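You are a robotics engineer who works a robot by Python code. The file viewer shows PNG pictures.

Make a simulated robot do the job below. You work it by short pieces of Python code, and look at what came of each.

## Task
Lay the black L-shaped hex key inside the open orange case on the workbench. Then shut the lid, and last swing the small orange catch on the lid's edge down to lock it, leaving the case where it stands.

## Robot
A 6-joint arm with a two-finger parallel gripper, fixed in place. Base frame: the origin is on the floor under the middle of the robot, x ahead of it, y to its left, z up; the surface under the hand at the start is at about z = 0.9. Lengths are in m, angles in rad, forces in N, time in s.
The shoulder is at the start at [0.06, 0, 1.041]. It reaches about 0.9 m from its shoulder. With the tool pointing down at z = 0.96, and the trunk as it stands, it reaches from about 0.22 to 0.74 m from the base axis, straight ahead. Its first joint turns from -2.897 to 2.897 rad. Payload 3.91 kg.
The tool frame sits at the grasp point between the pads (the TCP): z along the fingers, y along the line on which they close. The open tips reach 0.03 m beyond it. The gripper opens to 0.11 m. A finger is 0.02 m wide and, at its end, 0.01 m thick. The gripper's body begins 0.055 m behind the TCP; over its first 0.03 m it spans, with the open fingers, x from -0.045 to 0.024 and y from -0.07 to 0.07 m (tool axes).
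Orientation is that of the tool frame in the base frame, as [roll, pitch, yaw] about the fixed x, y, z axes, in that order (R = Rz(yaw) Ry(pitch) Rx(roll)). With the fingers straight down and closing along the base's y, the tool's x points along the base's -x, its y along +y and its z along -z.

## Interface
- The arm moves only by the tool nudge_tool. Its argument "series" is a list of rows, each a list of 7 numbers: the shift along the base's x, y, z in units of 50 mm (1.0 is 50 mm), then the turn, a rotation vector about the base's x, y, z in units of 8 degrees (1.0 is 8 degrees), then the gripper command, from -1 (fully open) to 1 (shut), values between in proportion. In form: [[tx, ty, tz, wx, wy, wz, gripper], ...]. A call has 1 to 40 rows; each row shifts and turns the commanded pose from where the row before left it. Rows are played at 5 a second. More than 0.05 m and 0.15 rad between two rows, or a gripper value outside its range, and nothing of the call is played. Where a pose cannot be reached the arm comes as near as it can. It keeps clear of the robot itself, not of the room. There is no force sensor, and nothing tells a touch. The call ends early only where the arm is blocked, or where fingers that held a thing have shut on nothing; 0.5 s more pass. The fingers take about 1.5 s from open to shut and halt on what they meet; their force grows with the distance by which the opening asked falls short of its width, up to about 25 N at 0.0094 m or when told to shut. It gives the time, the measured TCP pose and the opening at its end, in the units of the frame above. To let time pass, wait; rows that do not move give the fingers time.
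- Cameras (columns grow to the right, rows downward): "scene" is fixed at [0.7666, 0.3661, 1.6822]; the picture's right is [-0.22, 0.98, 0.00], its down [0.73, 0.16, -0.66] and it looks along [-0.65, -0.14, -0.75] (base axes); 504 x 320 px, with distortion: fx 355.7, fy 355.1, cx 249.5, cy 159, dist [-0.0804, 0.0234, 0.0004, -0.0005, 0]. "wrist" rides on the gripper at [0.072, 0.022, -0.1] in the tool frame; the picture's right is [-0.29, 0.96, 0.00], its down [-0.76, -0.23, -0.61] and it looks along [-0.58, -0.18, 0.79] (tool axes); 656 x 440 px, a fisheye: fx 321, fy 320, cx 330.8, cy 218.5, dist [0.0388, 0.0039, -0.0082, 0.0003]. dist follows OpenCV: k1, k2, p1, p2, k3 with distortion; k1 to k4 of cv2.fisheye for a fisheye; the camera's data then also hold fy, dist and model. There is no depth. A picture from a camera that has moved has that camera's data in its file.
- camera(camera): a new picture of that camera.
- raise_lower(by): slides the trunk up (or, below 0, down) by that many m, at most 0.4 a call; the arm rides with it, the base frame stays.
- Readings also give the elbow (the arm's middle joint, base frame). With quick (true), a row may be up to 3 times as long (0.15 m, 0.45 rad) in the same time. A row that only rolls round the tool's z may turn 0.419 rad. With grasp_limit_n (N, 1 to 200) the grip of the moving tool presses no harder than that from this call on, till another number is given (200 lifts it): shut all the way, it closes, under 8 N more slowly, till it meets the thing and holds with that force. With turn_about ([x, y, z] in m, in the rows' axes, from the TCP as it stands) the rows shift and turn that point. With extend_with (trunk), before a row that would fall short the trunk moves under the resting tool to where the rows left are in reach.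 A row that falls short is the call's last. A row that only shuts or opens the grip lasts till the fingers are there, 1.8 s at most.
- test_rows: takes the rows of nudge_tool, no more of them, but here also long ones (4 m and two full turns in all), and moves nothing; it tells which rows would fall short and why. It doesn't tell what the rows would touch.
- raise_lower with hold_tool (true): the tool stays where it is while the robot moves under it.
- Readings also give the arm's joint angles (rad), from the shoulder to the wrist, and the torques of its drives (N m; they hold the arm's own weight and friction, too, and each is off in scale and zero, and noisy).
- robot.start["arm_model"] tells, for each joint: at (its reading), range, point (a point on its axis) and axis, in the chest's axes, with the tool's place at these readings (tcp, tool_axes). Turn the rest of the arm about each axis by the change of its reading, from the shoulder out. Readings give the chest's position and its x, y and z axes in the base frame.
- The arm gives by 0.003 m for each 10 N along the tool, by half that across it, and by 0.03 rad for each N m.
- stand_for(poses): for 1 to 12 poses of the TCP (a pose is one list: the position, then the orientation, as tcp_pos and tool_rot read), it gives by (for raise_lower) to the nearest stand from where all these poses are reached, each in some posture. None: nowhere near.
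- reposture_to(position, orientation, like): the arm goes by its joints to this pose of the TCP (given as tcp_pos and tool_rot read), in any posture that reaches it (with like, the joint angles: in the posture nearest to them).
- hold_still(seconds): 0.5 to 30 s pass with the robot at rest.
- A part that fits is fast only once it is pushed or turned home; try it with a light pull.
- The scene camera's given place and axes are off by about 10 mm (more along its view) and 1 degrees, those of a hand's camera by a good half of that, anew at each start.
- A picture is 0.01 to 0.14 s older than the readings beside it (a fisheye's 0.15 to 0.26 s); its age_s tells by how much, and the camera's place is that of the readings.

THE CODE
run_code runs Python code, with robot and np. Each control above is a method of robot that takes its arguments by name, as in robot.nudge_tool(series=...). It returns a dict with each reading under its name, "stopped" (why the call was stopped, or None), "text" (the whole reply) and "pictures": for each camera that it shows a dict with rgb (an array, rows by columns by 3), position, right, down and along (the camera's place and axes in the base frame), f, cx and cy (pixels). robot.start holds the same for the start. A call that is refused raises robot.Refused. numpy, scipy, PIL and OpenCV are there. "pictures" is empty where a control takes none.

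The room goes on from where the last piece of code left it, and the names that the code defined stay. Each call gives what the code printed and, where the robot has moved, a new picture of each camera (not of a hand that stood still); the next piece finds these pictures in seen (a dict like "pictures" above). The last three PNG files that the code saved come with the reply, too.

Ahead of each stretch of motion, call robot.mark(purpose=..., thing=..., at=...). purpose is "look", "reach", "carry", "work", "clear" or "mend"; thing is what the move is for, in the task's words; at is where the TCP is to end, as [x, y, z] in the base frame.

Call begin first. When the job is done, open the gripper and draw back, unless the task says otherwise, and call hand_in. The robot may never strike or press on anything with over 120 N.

Request:
begin()

```text
The code runs in /workdir/runs/start0.
time_s: 0.0
tcp_pos: [0.3751, 0.0342, 1.2165]
tool_rot: [3.141, -0.001, 3.14]
finger_gap: 0.1102
joint angles: [-0.105, 0.028, 0.0, 1.407, 0.0, 1.709, 0.105]
joint torques: [-0.05, -6.66, 0.26, -5.58, -0.07, 0.09, -0.06]
elbow: [0.0407, -0.0019, 1.4097]
trunk travel left (down, up): [-0.481, 0.109]
chest position: [-0.0002, -0.0008, 1.0405]
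chest axes: [[1.0, 0.0, -0.0002], [0.0, 1.0, -0.0005], [0.0002, 0.0005, 1.0]]
at 0 s; pictures: scene, wrist
```

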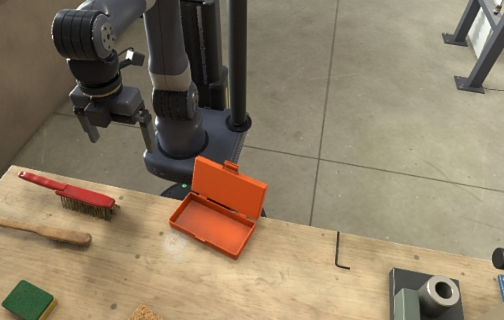

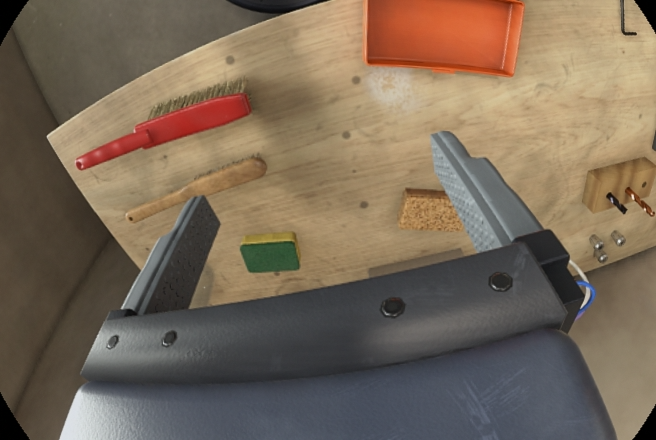

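```python
import cv2, json
from PIL import Image
s=robot.start
print(s.keys())
for k,v in s.items():
    if k not in('pictures','text'): print(k,v)
for n,p in s['pictures'].items():
    print(n,{k:v for k,v in p.items() if k!='rgb'})
def crop(p,x0,y0,x1,y1,sc,name,grid=10):
    im=p['rgb'] if isinstance(p,dict) else p
    c=cv2.resize(np.ascontiguousarray(im[y0:y1,x0:x1]),None,fx=sc,fy=sc,interpolation=cv2.INTER_CUBIC)
    c=c.copy()
    if grid:
        for x in range((x0//grid+1)*grid,x1,grid):
            X=int((x-x0+0.5)*sc)
            cv2.line(c,(X,0),(X,8),(255,255,0),1)
            if x%(grid*2)==0: cv2.putText(c,str(x),(X-12,20),0,0.4,(255,255,0),1)
        for y in range((y0//grid+1)*grid,y1,grid):
            Y=int((y-y0+0.5)*sc)
            cv2.line(c,(0,Y),(8,Y),(255,255,0),1)
            if y%(grid*2)==0: cv2.putText(c,str(y),(10,Y+4),0,0.4,(255,255,0),1)
    Image.fromarray(c).save(name); return c
P0=s['pictures']
crop(P0['scene'],155,140,285,275,8,'a.png')
crop(P0['scene'],310,215,400,290,10,'b.png')
crop(P0['wrist'],340,0,656,120,4,'c.png')
```

```text
dict_keys(['stopped', 'text', 'time_s', 'tcp_pos', 'tool_rot', 'finger_gap', 'joint angles', 'joint torques', 'elbow', 'trunk travel left (down, up)', 'chest position', 'chest axes', 'pictures', 'arm_model'])
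stopped None
time_s 0.0
tcp_pos [0.3751, 0.0342, 1.2165]
tool_rot [3.141, -0.001, 3.14]
finger_gap 0.1102
joint angles [-0.105, 0.028, 0.0, 1.407, 0.0, 1.709, 0.105]
joint torques [-0.05, -6.66, 0.26, -5.58, -0.07, 0.09, -0.06]
elbow [0.0407, -0.0019, 1.4097]
trunk travel left (down, up) [-0.481, 0.109]
chest position [-0.0002, -0.0008, 1.0405]
chest axes [[1.0, 0.0, -0.0002], [0.0, 1.0, -0.0005], [0.0002, 0.0005, 1.0]]
arm_model {'at': [-0.10455, 0.02723, 0.0, 1.40656, 0.0, 1.70798, 0.10455], 'range': [[-2.86234, 2.86234], [-1.46608, 2.05949], [0.0, 0.0], [0.03491, 2.6529], [-2.86234, 2.86234], [-2.00713, 2.00713], [-3.00197, 3.00197]], 'point': [[0.0598, -0.0004, -0.1655], [0.0598, -0.0005, 0.0002], [0.0628, -0.0003, 0.1093], [0.0398, -0.0028, 0.3648], [0.1498, 0.0088, 0.3498], [0.3749, 0.0324, 0.3811], [0.3749, 0.0324, 0.3111]], 'axis': [[0.0002, 0.0005, -1.0], [-0.1044, 0.9945, 0.0005], [0.0, 0.0, 0.0], [-0.1044, 0.9945, 0.0005], [0.9852, 0.1034, 0.1369], [-0.1044, 0.9945, 0.0004], [0.0001, 0.0004, -1.0]], 'slides': [False, False, False, False, False, False, False], 'tcp': [0.3749, 0.0325, 0.1761], 'tool_axes': [[-1.0, 0.0, -0.0001], [0.0, 1.0, 0.0004], [0.0001, 0.0004, -1.0]]}
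scene {'position': array([0.7666, 0.3661, 1.6822]), 'right': array([-0.2159,  0.9764,  0.    ]), 'down': array([ 0.7328,  0.162 , -0.6609]), 'along': array([-0.6453, -0.1427, -0.7505]), 'f': 355.7, 'cx': 249.5, 'cy': 159.0, 'fy': 355.1, 'dist': array([-0.0804,  0.0234,  0.0004, -0.0005,  0.    ]), 'model': 'radial', 'age_s': 0.08}
wrist {'position': array([0.3037, 0.0558, 1.3163]), 'right': array([ 2.915e-01,  9.566e-01, -4.000e-04]), 'down': array([ 0.7603, -0.2315,  0.6069]), 'along': array([ 0.5804, -0.1773, -0.7948]), 'f': 321.0, 'cx': 330.8, 'cy': 218.5, 'fy': 320.0, 'dist': array([ 0.0388,  0.0039, -0.0082,  0.0003]), 'model': 'fisheye', 'age_s': 0.186}
at 0 s; pictures: a.png, b.png, c.png
```

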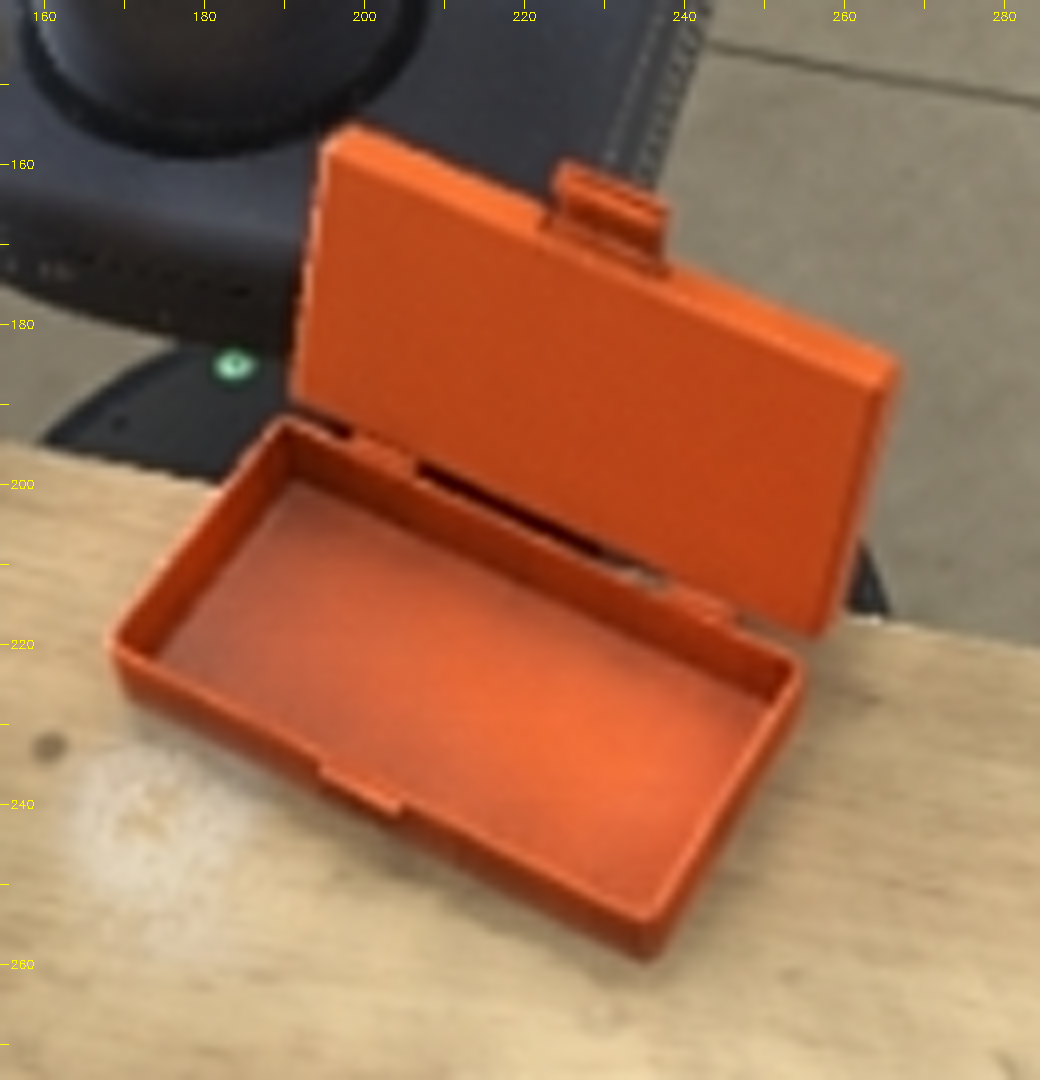

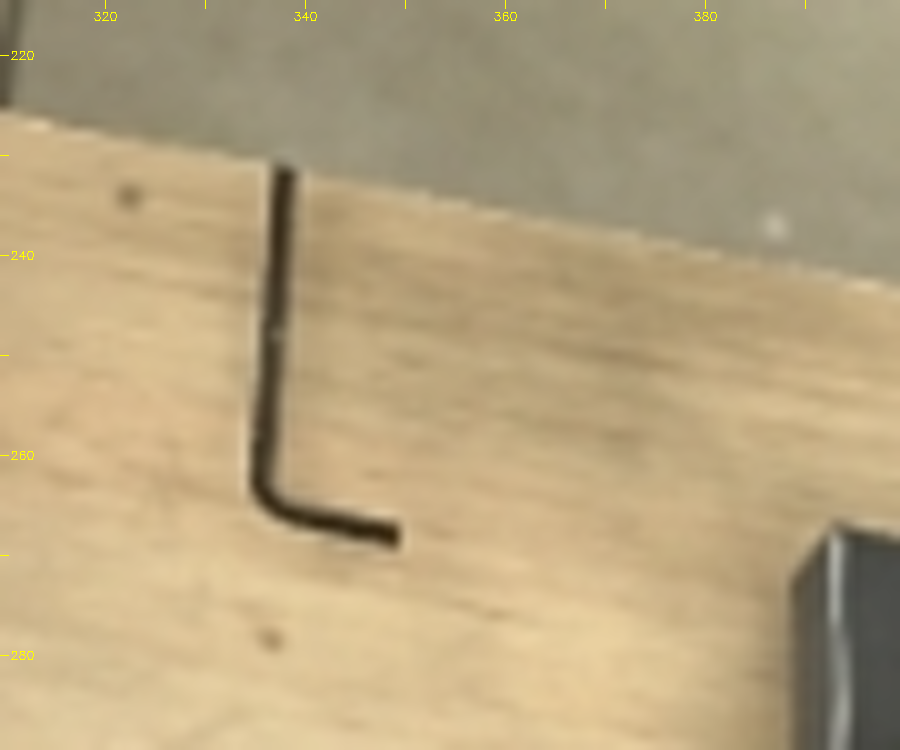

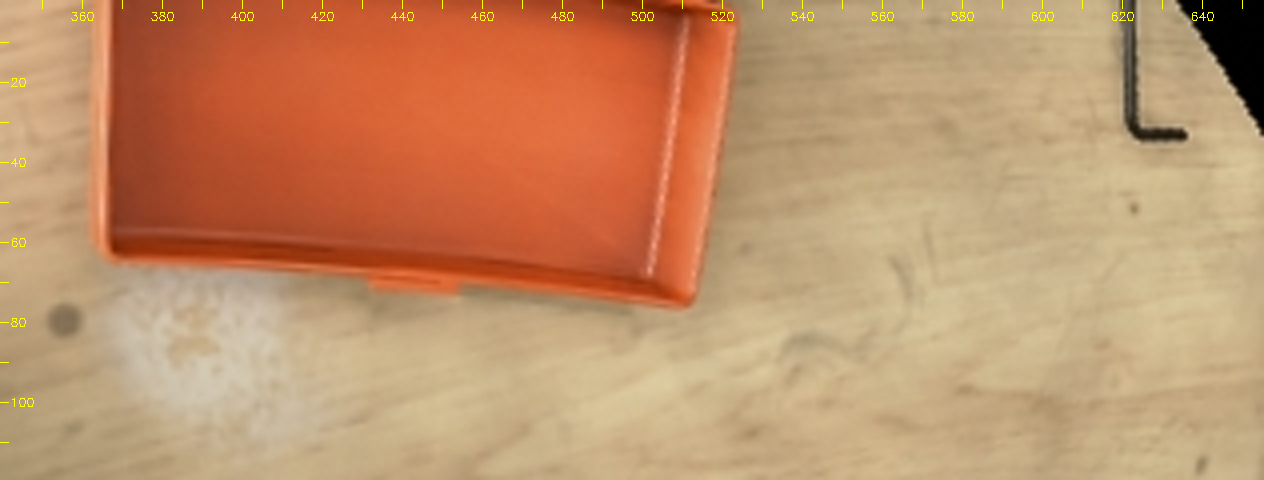

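```python
from scipy.spatial.transform import Rotation as Rot
from scipy.optimize import least_squares
def K(p): return np.array([[p['f'],0,p['cx']],[0,p['fy'],p['cy']],[0,0,1.]])
def Rc(p):
    M=np.array([p['right'],p['down'],p['along']]).T
    u,_,vt=np.linalg.svd(M); return u@vt
def ray(p,uv):
    a=np.array([[uv]],float)
    if p['model']=='fisheye':
        x=(uv[0]-p['cx'])/p['f']; y=(uv[1]-p['cy'])/p['fy']; rd=np.hypot(x,y); th=rd; k=p['dist']
        for i in range(20):
            th=rd/(1+k[0]*th**2+k[1]*th**4+k[2]*th**6+k[3]*th**8)
        d=np.array([np.sin(th)*x/rd,np.sin(th)*y/rd,np.cos(th)])
    else:
        n=cv2.undistortPoints(a,K(p),np.array(p['dist']))[0,0]
        d=np.array([n[0],n[1],1.]); d/=np.linalg.norm(d)
    return np.array(p['position']),Rc(p)@d
def proj(p,X):
    X=np.atleast_2d(np.array(X,float)); c=(X-p['position'])@Rc(p)
    if p['model']=='fisheye':
        r=np.hypot(c[:,0],c[:,1])+1e-12; th=np.arctan2(r,c[:,2]); k=p['dist']
        rd=th*(1+k[0]*th**2+k[1]*th**4+k[2]*th**6+k[3]*th**8)
        return np.stack([p['cx']+p['f']*rd*c[:,0]/r,p['cy']+p['fy']*rd*c[:,1]/r],1)
    return cv2.projectPoints(c,np.zeros(3),np.zeros(3),K(p),np.array(p['dist']))[0][:,0]
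def onz(p,uv,z):
    o,d=ray(p,uv); return o+d*(z-o[2])/d[2]
def tri(obs):
    A=np.zeros((3,3));b=np.zeros(3)
    for p,uv in obs:
        o,d=ray(p,uv);M=np.eye(3)-np.outer(d,d);A+=M;b+=M@o
    X=np.linalg.solve(A,b)
    return X,[np.round(proj(p,X)[0]-uv,1) for p,uv in obs]
np.set_printoptions(precision=4,suppress=True)
S,W=P0['scene'],P0['wrist']
def sa(x,y): return (155+x/8-.5,140+y/8-.5)
def sb(x,y): return (310+x/10-.5,215+y/10-.5)
def wc(x,y): return (340+x/4-.5,y/4-.5)
pairs={'knot':(sa(49,746),wc(64,320)),'knot2':(sb(271,639),wc(1134,208)),'keyshort':(sb(400,537),wc(1187,135)),
'caseFL':(sa(114,648),wc(106,258)),'caseFR':(sa(650,925),wc(694,305)),'nubL':(sa(322,772),wc(369,288)),'nubR':(sa(398,813),wc(459,294))}
for k,(a,b) in pairs.items(): print(k,tri([(S,a),(W,b)]),onz(S,a,.9),onz(W,b,.9))
for n,a in dict(end=sb(285,167),bend=sb(260,503),short=sb(400,537)).items(): print(n,onz(S,a,.903))
for n,a in dict(FL=sa(114,648),FR=sa(650,925),BR=sa(803,665),BL=sa(285,418)).items(): print(n,onz(S,a,.93))
crop(S,0,0,504,320,3,'a.png',20);crop(W,0,0,656,440,2,'b.png',20)
```

```text
knot (array([0.3948, 0.0611, 0.9244]), [array([-1.2,  0.2]), array([ 1.7, -1.7])]) [0.3815 0.054  0.9   ] [0.402  0.0587 0.9   ]
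knot2 (array([0.4191, 0.4836, 0.9141]), [array([-2.2,  2.1]), array([ 3. , -2.6])]) [0.4065 0.4903 0.9   ] [0.4272 0.4913 0.9   ]
keyshort (array([0.3901, 0.5109, 0.9178]), [array([-1.9,  2. ]), array([ 2.6, -2.4])]) [0.3753 0.5184 0.9   ] [0.3979 0.5243 0.9   ]
caseFL (array([0.3734, 0.0778, 0.9518]), [array([-1.7,  0.4]), array([ 2.6, -2.6])]) [0.3434 0.0612 0.9   ] [0.3858 0.0769 0.9   ]
caseFR (array([0.4246, 0.2547, 0.9474]), [array([-1.9,  1.1]), array([ 2.8, -2.6])]) [0.3988 0.2513 0.9   ] [0.4433 0.2756 0.9   ]
nubL (array([0.3995, 0.1503, 0.9498]), [array([-2.1,  0.8]), array([ 3.1, -3.1])]) [0.3712 0.1401 0.9   ] [0.4157 0.1583 0.9   ]
nubR (array([0.4071, 0.1764, 0.9499]), [array([-1.8,  0.8]), array([ 2.7, -2.7])]) [0.3796 0.1672 0.9   ] [0.4241 0.1885 0.9   ]
end [0.2835 0.4853 0.903 ]
bend [0.375  0.4851 0.903 ]
short [0.3768 0.5178 0.903 ]
FL [0.3596 0.0729 0.93  ]
FR [0.4129 0.2557 0.93  ]
BR [0.3192 0.2806 0.93  ]
BL [0.2648 0.0963 0.93  ]
at 0 s; pictures: a.png, b.png
```

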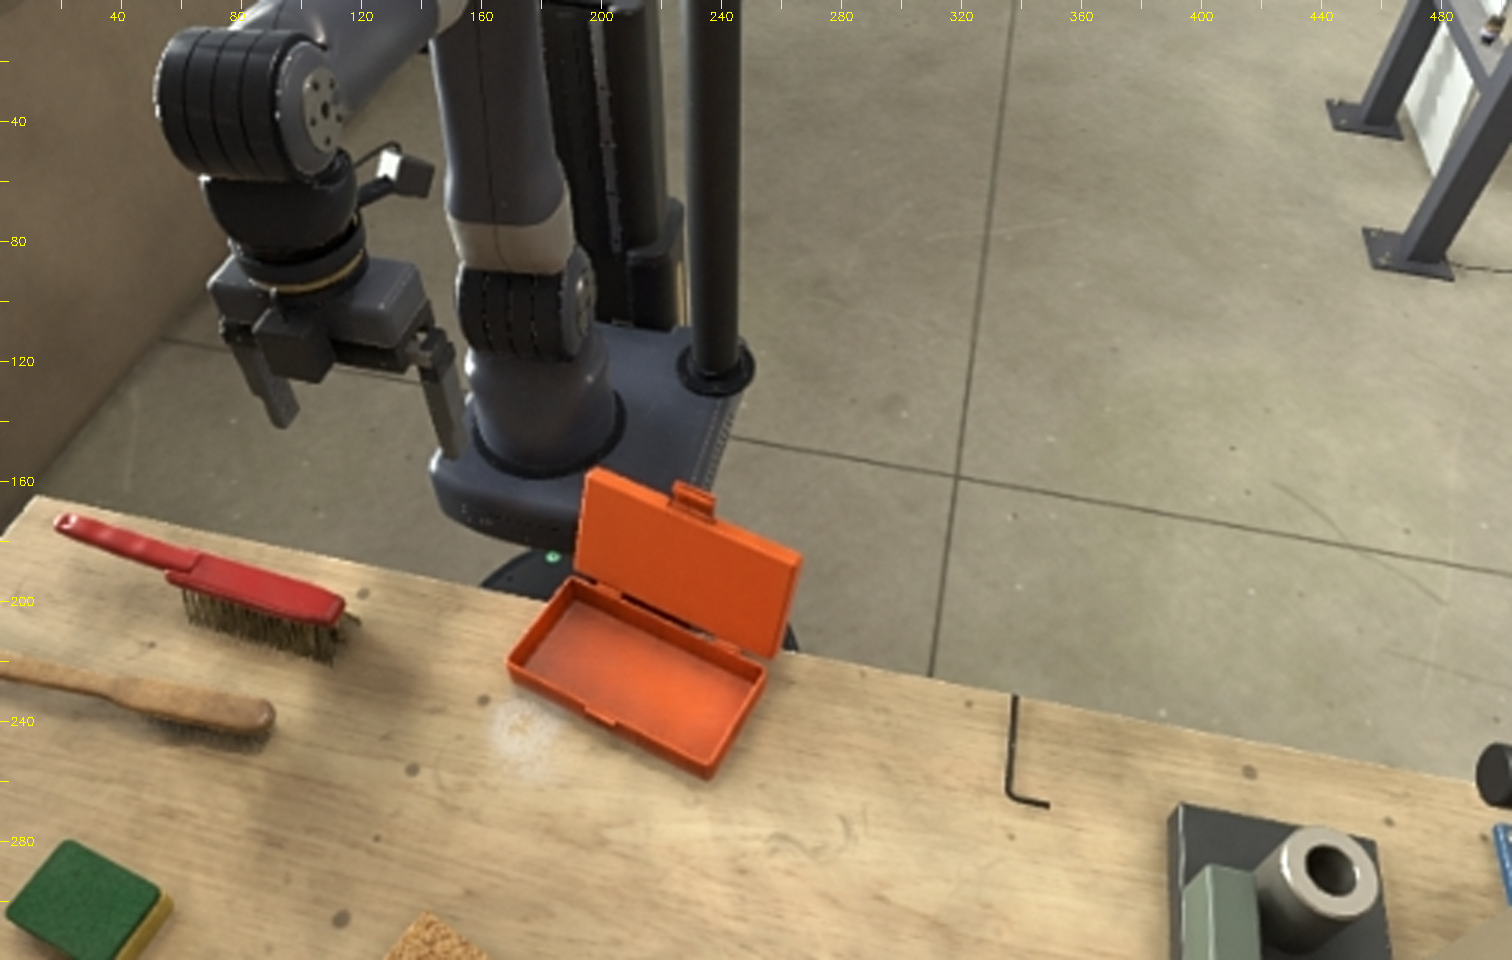

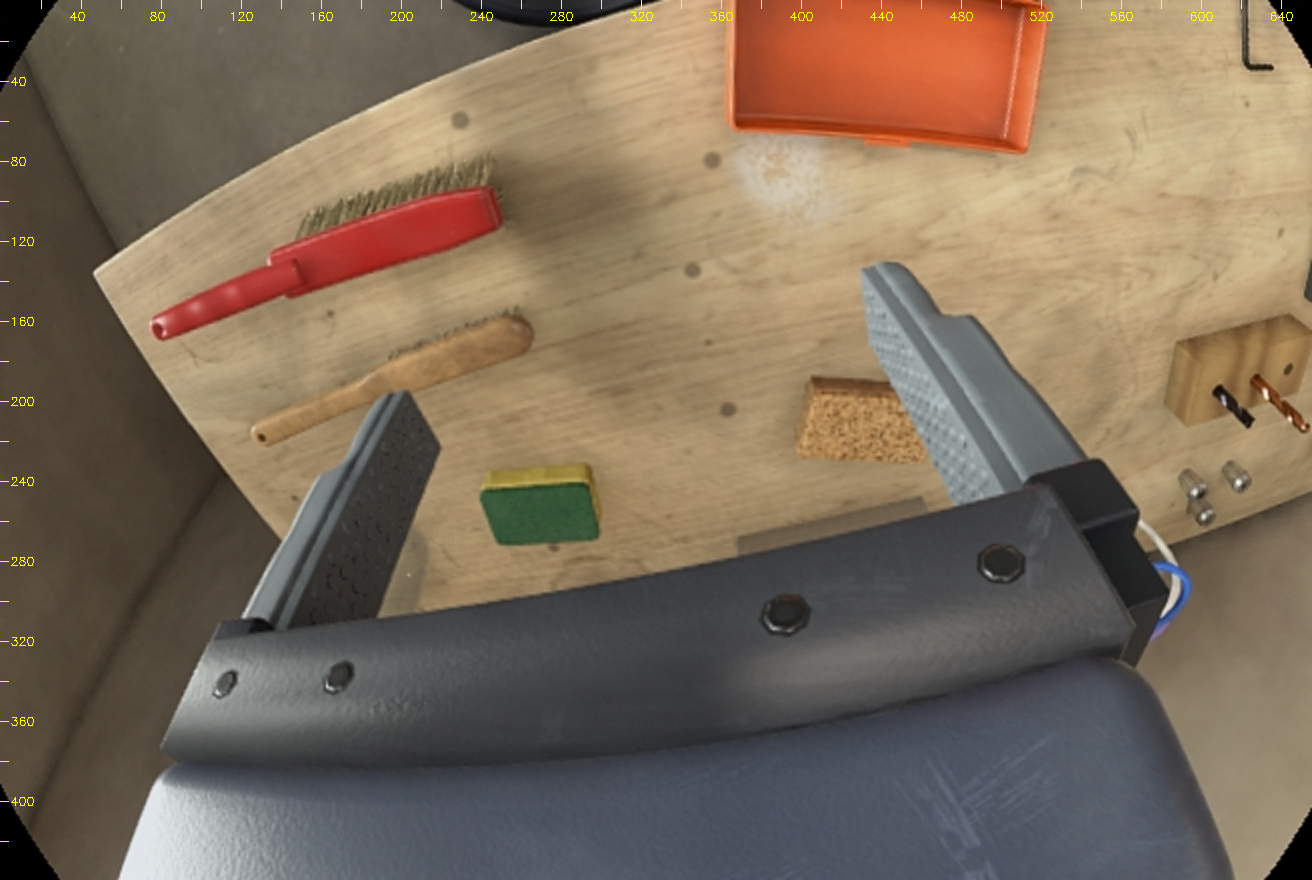

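```python
def Rm(rpy): return Rot.from_euler('xyz',rpy)
cur={'p':np.array(s['tcp_pos']),'R':Rm(s['tool_rot']),'g':-1.0}
LOG=[dict(p=np.array(s['tcp_pos']),R=Rm(s['tool_rot']),gap=s['finger_gap'],pics=P0)]
def gcmd(w): return float(np.clip(1-2*w/0.11,-1,1))
def Rdown(yaw_deg): return Rot.from_euler('z',yaw_deg,degrees=True)*Rm([np.pi,0,np.pi])
def rows_from(poses,start=None):
    st=start or cur
    p,R=st['p'],st['R'];rows=[]
    for (q,Q,g) in poses:
        rows.append(list((np.array(q)-p)/0.05)+list(np.degrees((Q*R.inv()).as_rotvec())/8)+[g]); p,R=np.array(q),Q
    return [[float(x) for x in r] for r in rows]
def line(p0,R0,g0,p1,R1,g1,n,ease=False):
    out=[];rv=(R1*R0.inv()).as_rotvec()
    for i in range(1,n+1):
        t=i/n
        if ease: t=0.5*t+0.5*(3*t*t-2*t**3)
        out.append((np.array(p0)+(np.array(p1)-p0)*t,Rot.from_rotvec(rv*t)*R0,g0+(g1-g0)*i/n))
    return out
def play(poses,snap=True,**kw):
    rows=rows_from(poses)
    r=robot.nudge_tool(series=rows,**kw)
    cur['p']=np.array(r['tcp_pos']);cur['R']=Rm(r['tool_rot']);cur['g']=rows[-1][6]
    print('stopped',r['stopped'],'t',r['time_s'],'tcp',r['tcp_pos'],'aim',np.round(poses[-1][0],4),'rot',r['tool_rot'],'gap',r['finger_gap'])
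    print('  q',r['joint angles'],'tau',r['joint torques'])
    if snap:
        pics={}
        for c in('scene','wrist'): pics[c]=robot.camera(camera=c)['pictures'][c]
        LOG.append(dict(p=cur['p'].copy(),R=cur['R'],gap=r['finger_gap'],pics=pics,r=r))
    return r
def go(p1,R1,g1,n,ease=True,**kw): return play(line(cur['p'],cur['R'],cur['g'],p1,R1,g1,n,ease),**kw)
print(robot.test_rows(series=rows_from([([.345,.26,1.14],Rdown(0),0),([.335,.485,1.03],Rdown(0),0),([.345,.485,.93],Rdown(0),0),([.345,.485,1.03],Rdown(0),0),([.36,.17,1.03],Rdown(74),0),([.36,.17,.935],Rdown(74),0)]))['text'])
robot.mark(purpose='reach',thing='black L-shaped hex key',at=[.345,.485,.932])
r=go([.345,.27,1.135],Rdown(0),gcmd(0.075),7)
print(r['text'],r['pictures'].keys())
crop(LOG[-1]['pics']['wrist'],0,0,656,440,2,'a.png',20);
```

```text
every row is in reach
stopped None t 2.6 tcp [0.3432, 0.2692, 1.1366] aim [0.345 0.27  1.135] rot [-3.138, 0.002, -3.141] gap 0.0749
  q [-0.759, 0.243, 0.0, 1.417, -0.002, 1.482, 0.759] tau [-0.41, -10.74, 0.32, -5.36, -0.1, 0.14, 0.01]
time_s: 2.6
tcp_pos: [0.3432, 0.2692, 1.1366]
tool_rot: [-3.138, 0.002, -3.141]
finger_gap: 0.0749
joint angles: [-0.759, 0.243, 0.0, 1.417, -0.002, 1.482, 0.759]
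joint torques: [-0.41, -10.74, 0.32, -5.36, -0.1, 0.14, 0.01]
elbow: [0.1025, 0.0428, 1.3991]
joints allow a turn about the tool's z of: [2.094, -3.665]
trunk travel left (down, up): [-0.481, 0.109]
chest position: [-0.0002, -0.0003, 1.0405]
chest axes: [[1.0, 0.0, -0.0002], [0.0, 1.0, -0.0009], [0.0002, 0.0009, 1.0]] dict_keys([])
at 3 s; pictures: scene, wrist, a.png
```

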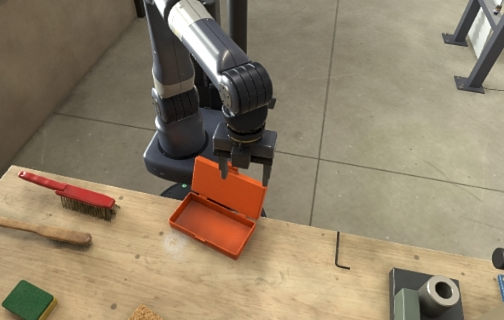

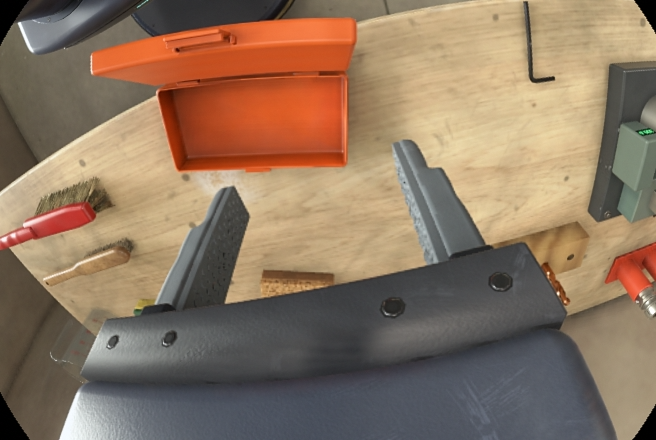

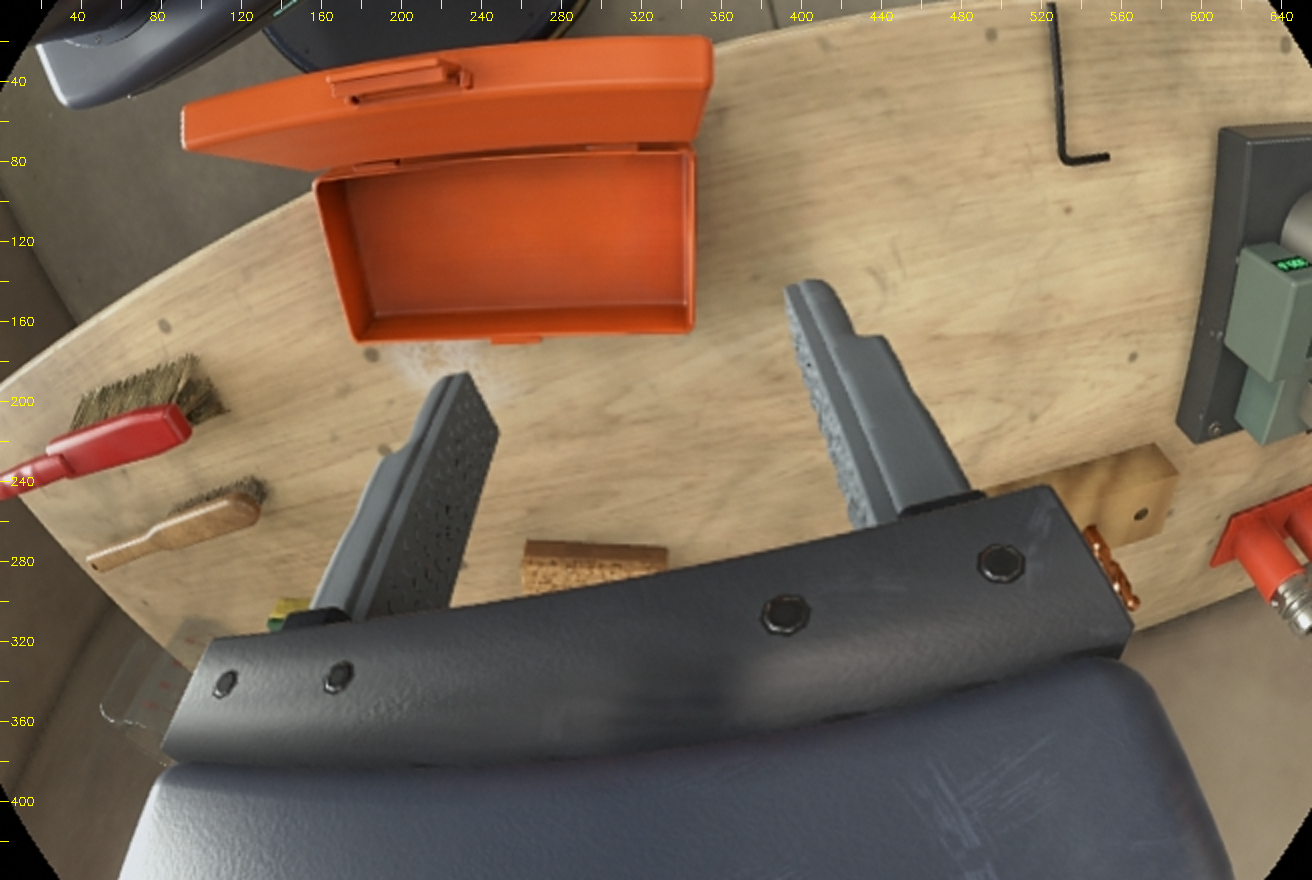

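```python
W1=LOG[1]['pics']['wrist'];S1=LOG[1]['pics']['scene']
crop(W1,80,5,370,185,5,'a.png');crop(W1,150,15,250,65,12,'b.png');crop(S1,200,110,290,200,10,'c.png');
```

```text
at 3 s; pictures: a.png, b.png, c.png
```

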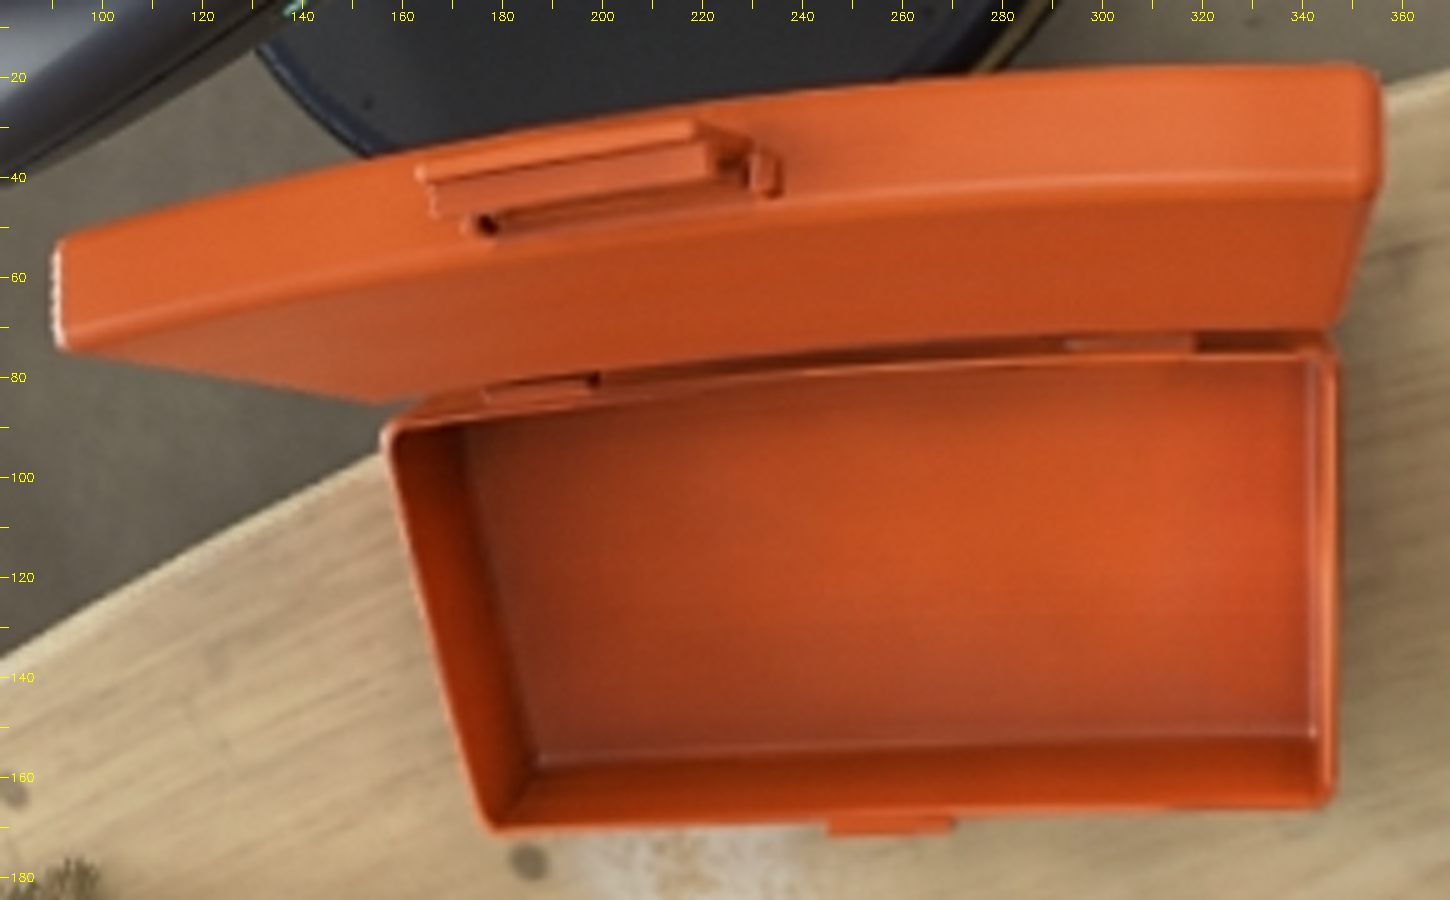

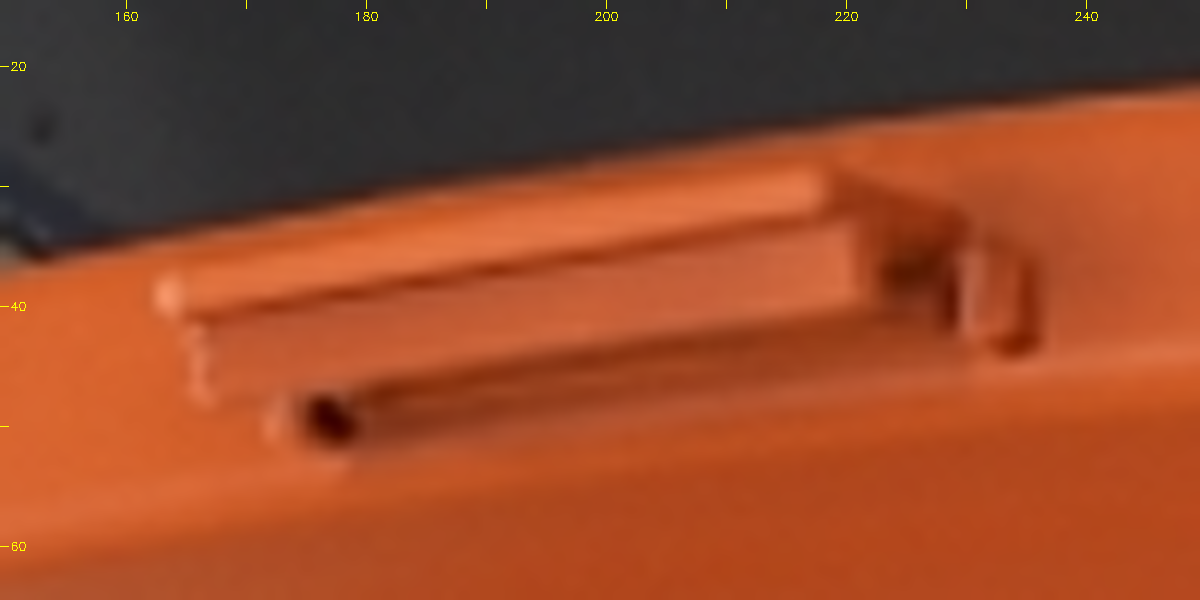

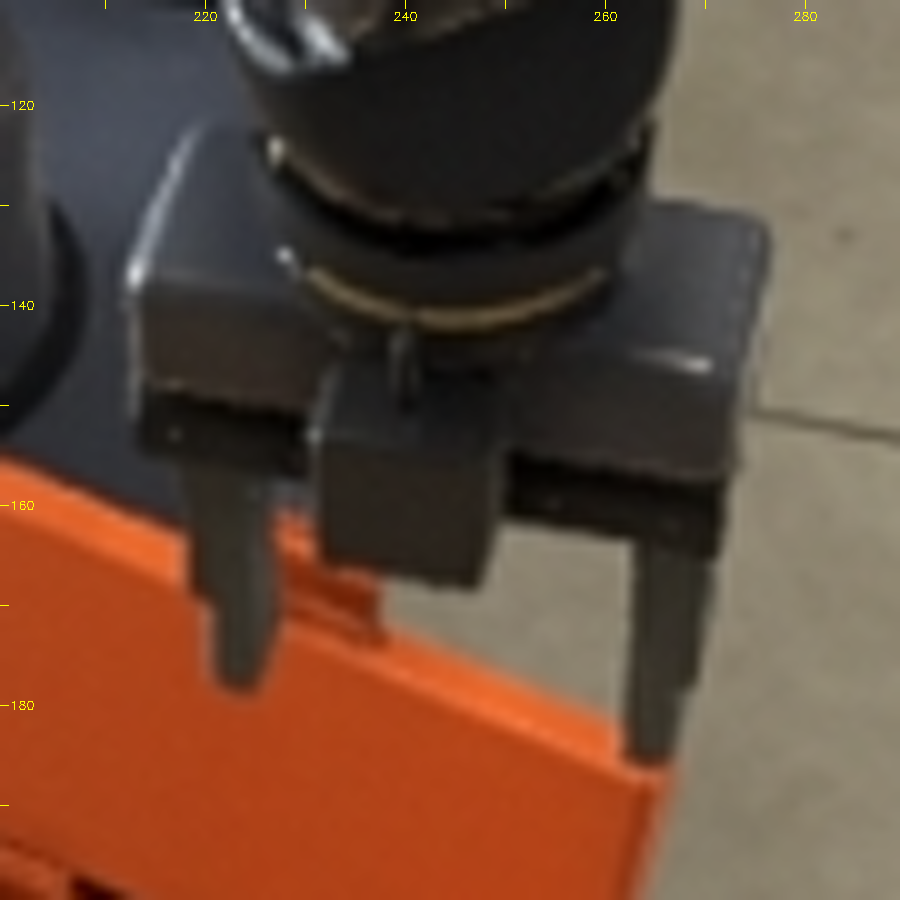

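```python
print(tri([(W,wc(1187,135)),(W1,(554.5,78))]),tri([(W,wc(1134,208)),(W1,(533.5,104.5))]),tri([(W,wc(64,320)),(W1,(185.3,177))]))
print(onz(W1,(525.5,1),.903),onz(W1,(531,80),.903))
r=go([.35,.485,1.0],Rdown(0),gcmd(0.04),7)
W2=LOG[2]['pics']['wrist'];S2=LOG[2]['pics']['scene']
crop(W2,0,0,656,440,2,'a.png',20);crop(S2,300,190,400,290,10,'b.png');
```

```text
(array([0.3981, 0.5293, 0.8948]), [array([-0.3, -0.6]), array([0.4, 0.8])]) (array([0.4291, 0.5001, 0.891 ]), [array([-0.3, -0.5]), array([0.3, 0.6])]) (array([0.4002, 0.0585, 0.9033]), [array([-0.4, -0.7]), array([0.4, 0.7])])
[0.3022 0.4906 0.903 ] [0.3919 0.4895 0.903 ]
stopped None t 4.5 tcp [0.3519, 0.4848, 0.9991] aim [0.35  0.485 1.   ] rot [3.141, -0.005, 3.141] gap 0.0405
  q [-1.026, 0.815, 0.0, 0.988, 0.005, 1.337, 1.025] tau [0.22, -21.4, 0.48, -4.85, -0.04, 0.0, -0.08]
at 4 s; pictures: scene, wrist, a.png, b.png
```

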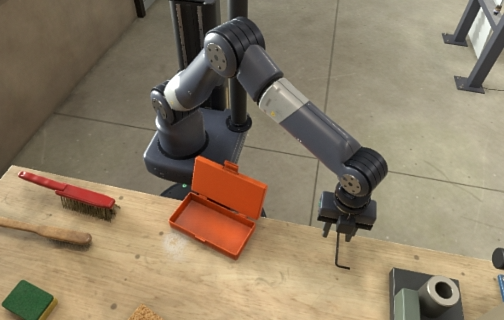

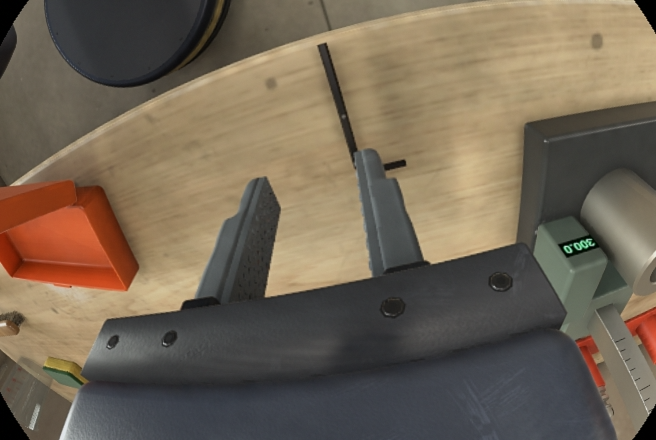

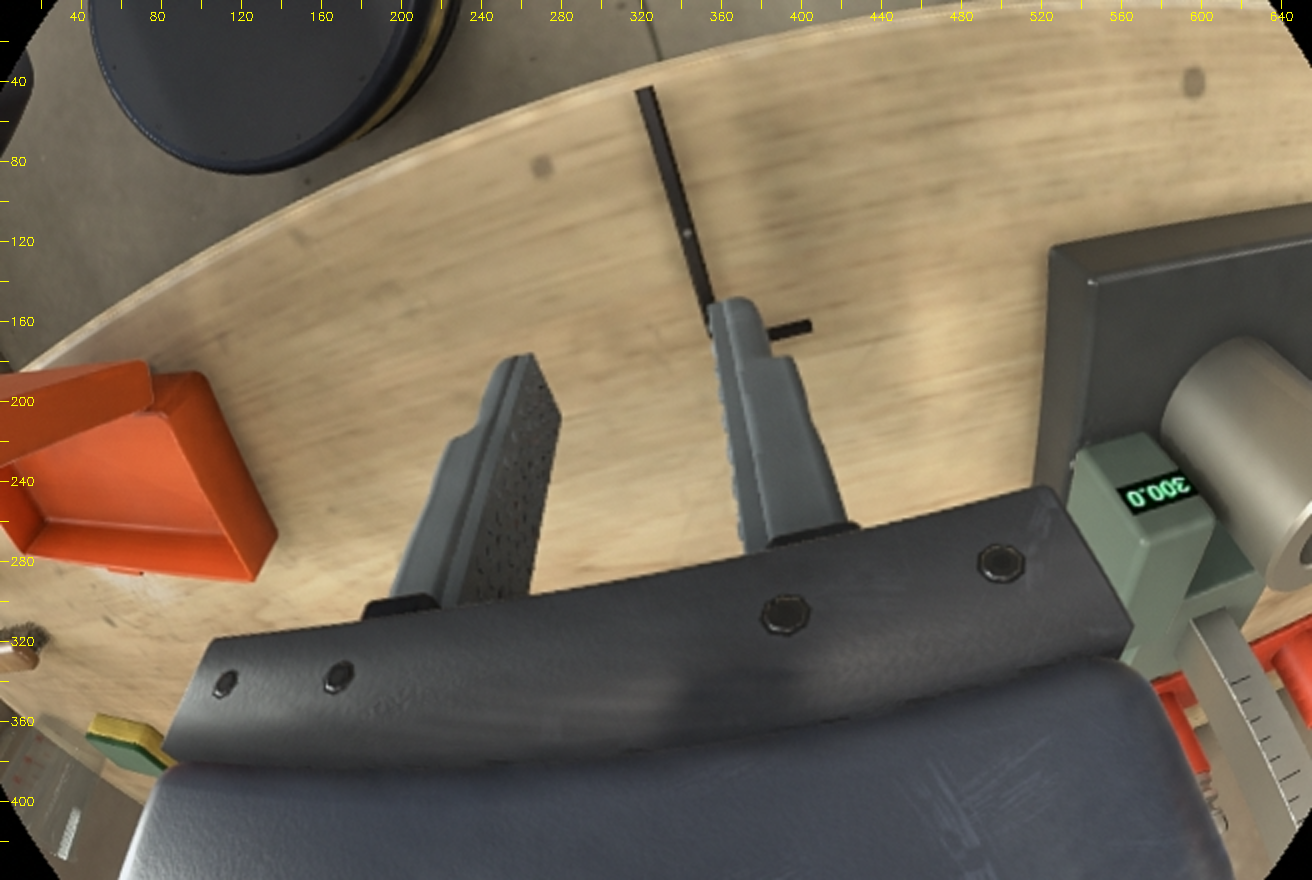

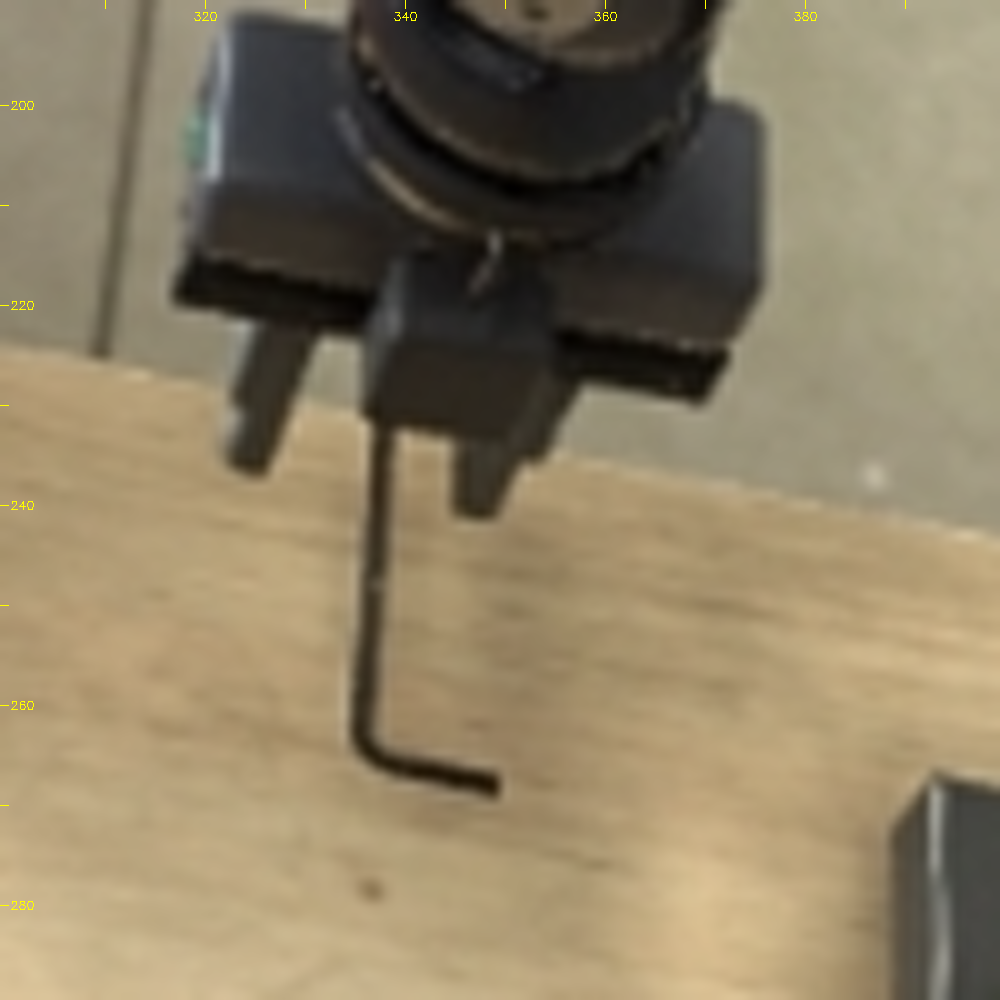

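```python
def tip_pts(L):
    out=[]
    for sy in(-1,1):
        for sx in(-1,1):
            for t in(0,0.01):
                out.append(L['p']+L['R'].apply([sx*.01,sy*(L['gap']/2+t),.03]))
    return np.array(out)
def cropm(p,x0,y0,x1,y1,sc,name,pts=None,lines=None,col=(0,255,0)):
    c=crop(p,x0,y0,x1,y1,sc,name)
    f=lambda u:(int((u[0]-x0+.5)*sc),int((u[1]-y0+.5)*sc))
    if pts is not None:
        for u in proj(p,pts): cv2.circle(c,f(u),2,col,-1)
    if lines is not None:
        for a,b in lines:
            U=proj(p,np.linspace(a,b,12))
            for i in range(11): cv2.line(c,f(U[i]),f(U[i+1]),col,1,cv2.LINE_AA)
    Image.fromarray(c).save(name); return c
cropm(W2,225,135,415,230,7,'a.png',tip_pts(LOG[2]))
cropm(W1,200,125,440,235,6,'b.png',tip_pts(LOG[1]))
cropm(W,170,115,480,240,5,'c.png',tip_pts(LOG[0]));
for L in LOG:
    w=L['pics']['wrist'];print(L['R'].inv().apply(w['position']-L['p']),L['R'].inv().as_matrix()@Rc(w))
```

```text
[ 0.0715  0.0215 -0.0997] [[-0.29   -0.7601 -0.5815]
 [ 0.957  -0.2299 -0.1768]
 [ 0.0007 -0.6078  0.7941]]
[ 0.0718  0.0218 -0.1   ] [[-0.2907 -0.7604 -0.5807]
 [ 0.9568 -0.2307 -0.1769]
 [ 0.0006 -0.6071  0.7946]]
[ 0.0715  0.0214 -0.1008] [[-0.2903 -0.7596 -0.582 ]
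 [ 0.9569 -0.2315 -0.1752]
 [-0.0017 -0.6078  0.7941]]
at 4 s; pictures: a.png, b.png, c.png
```

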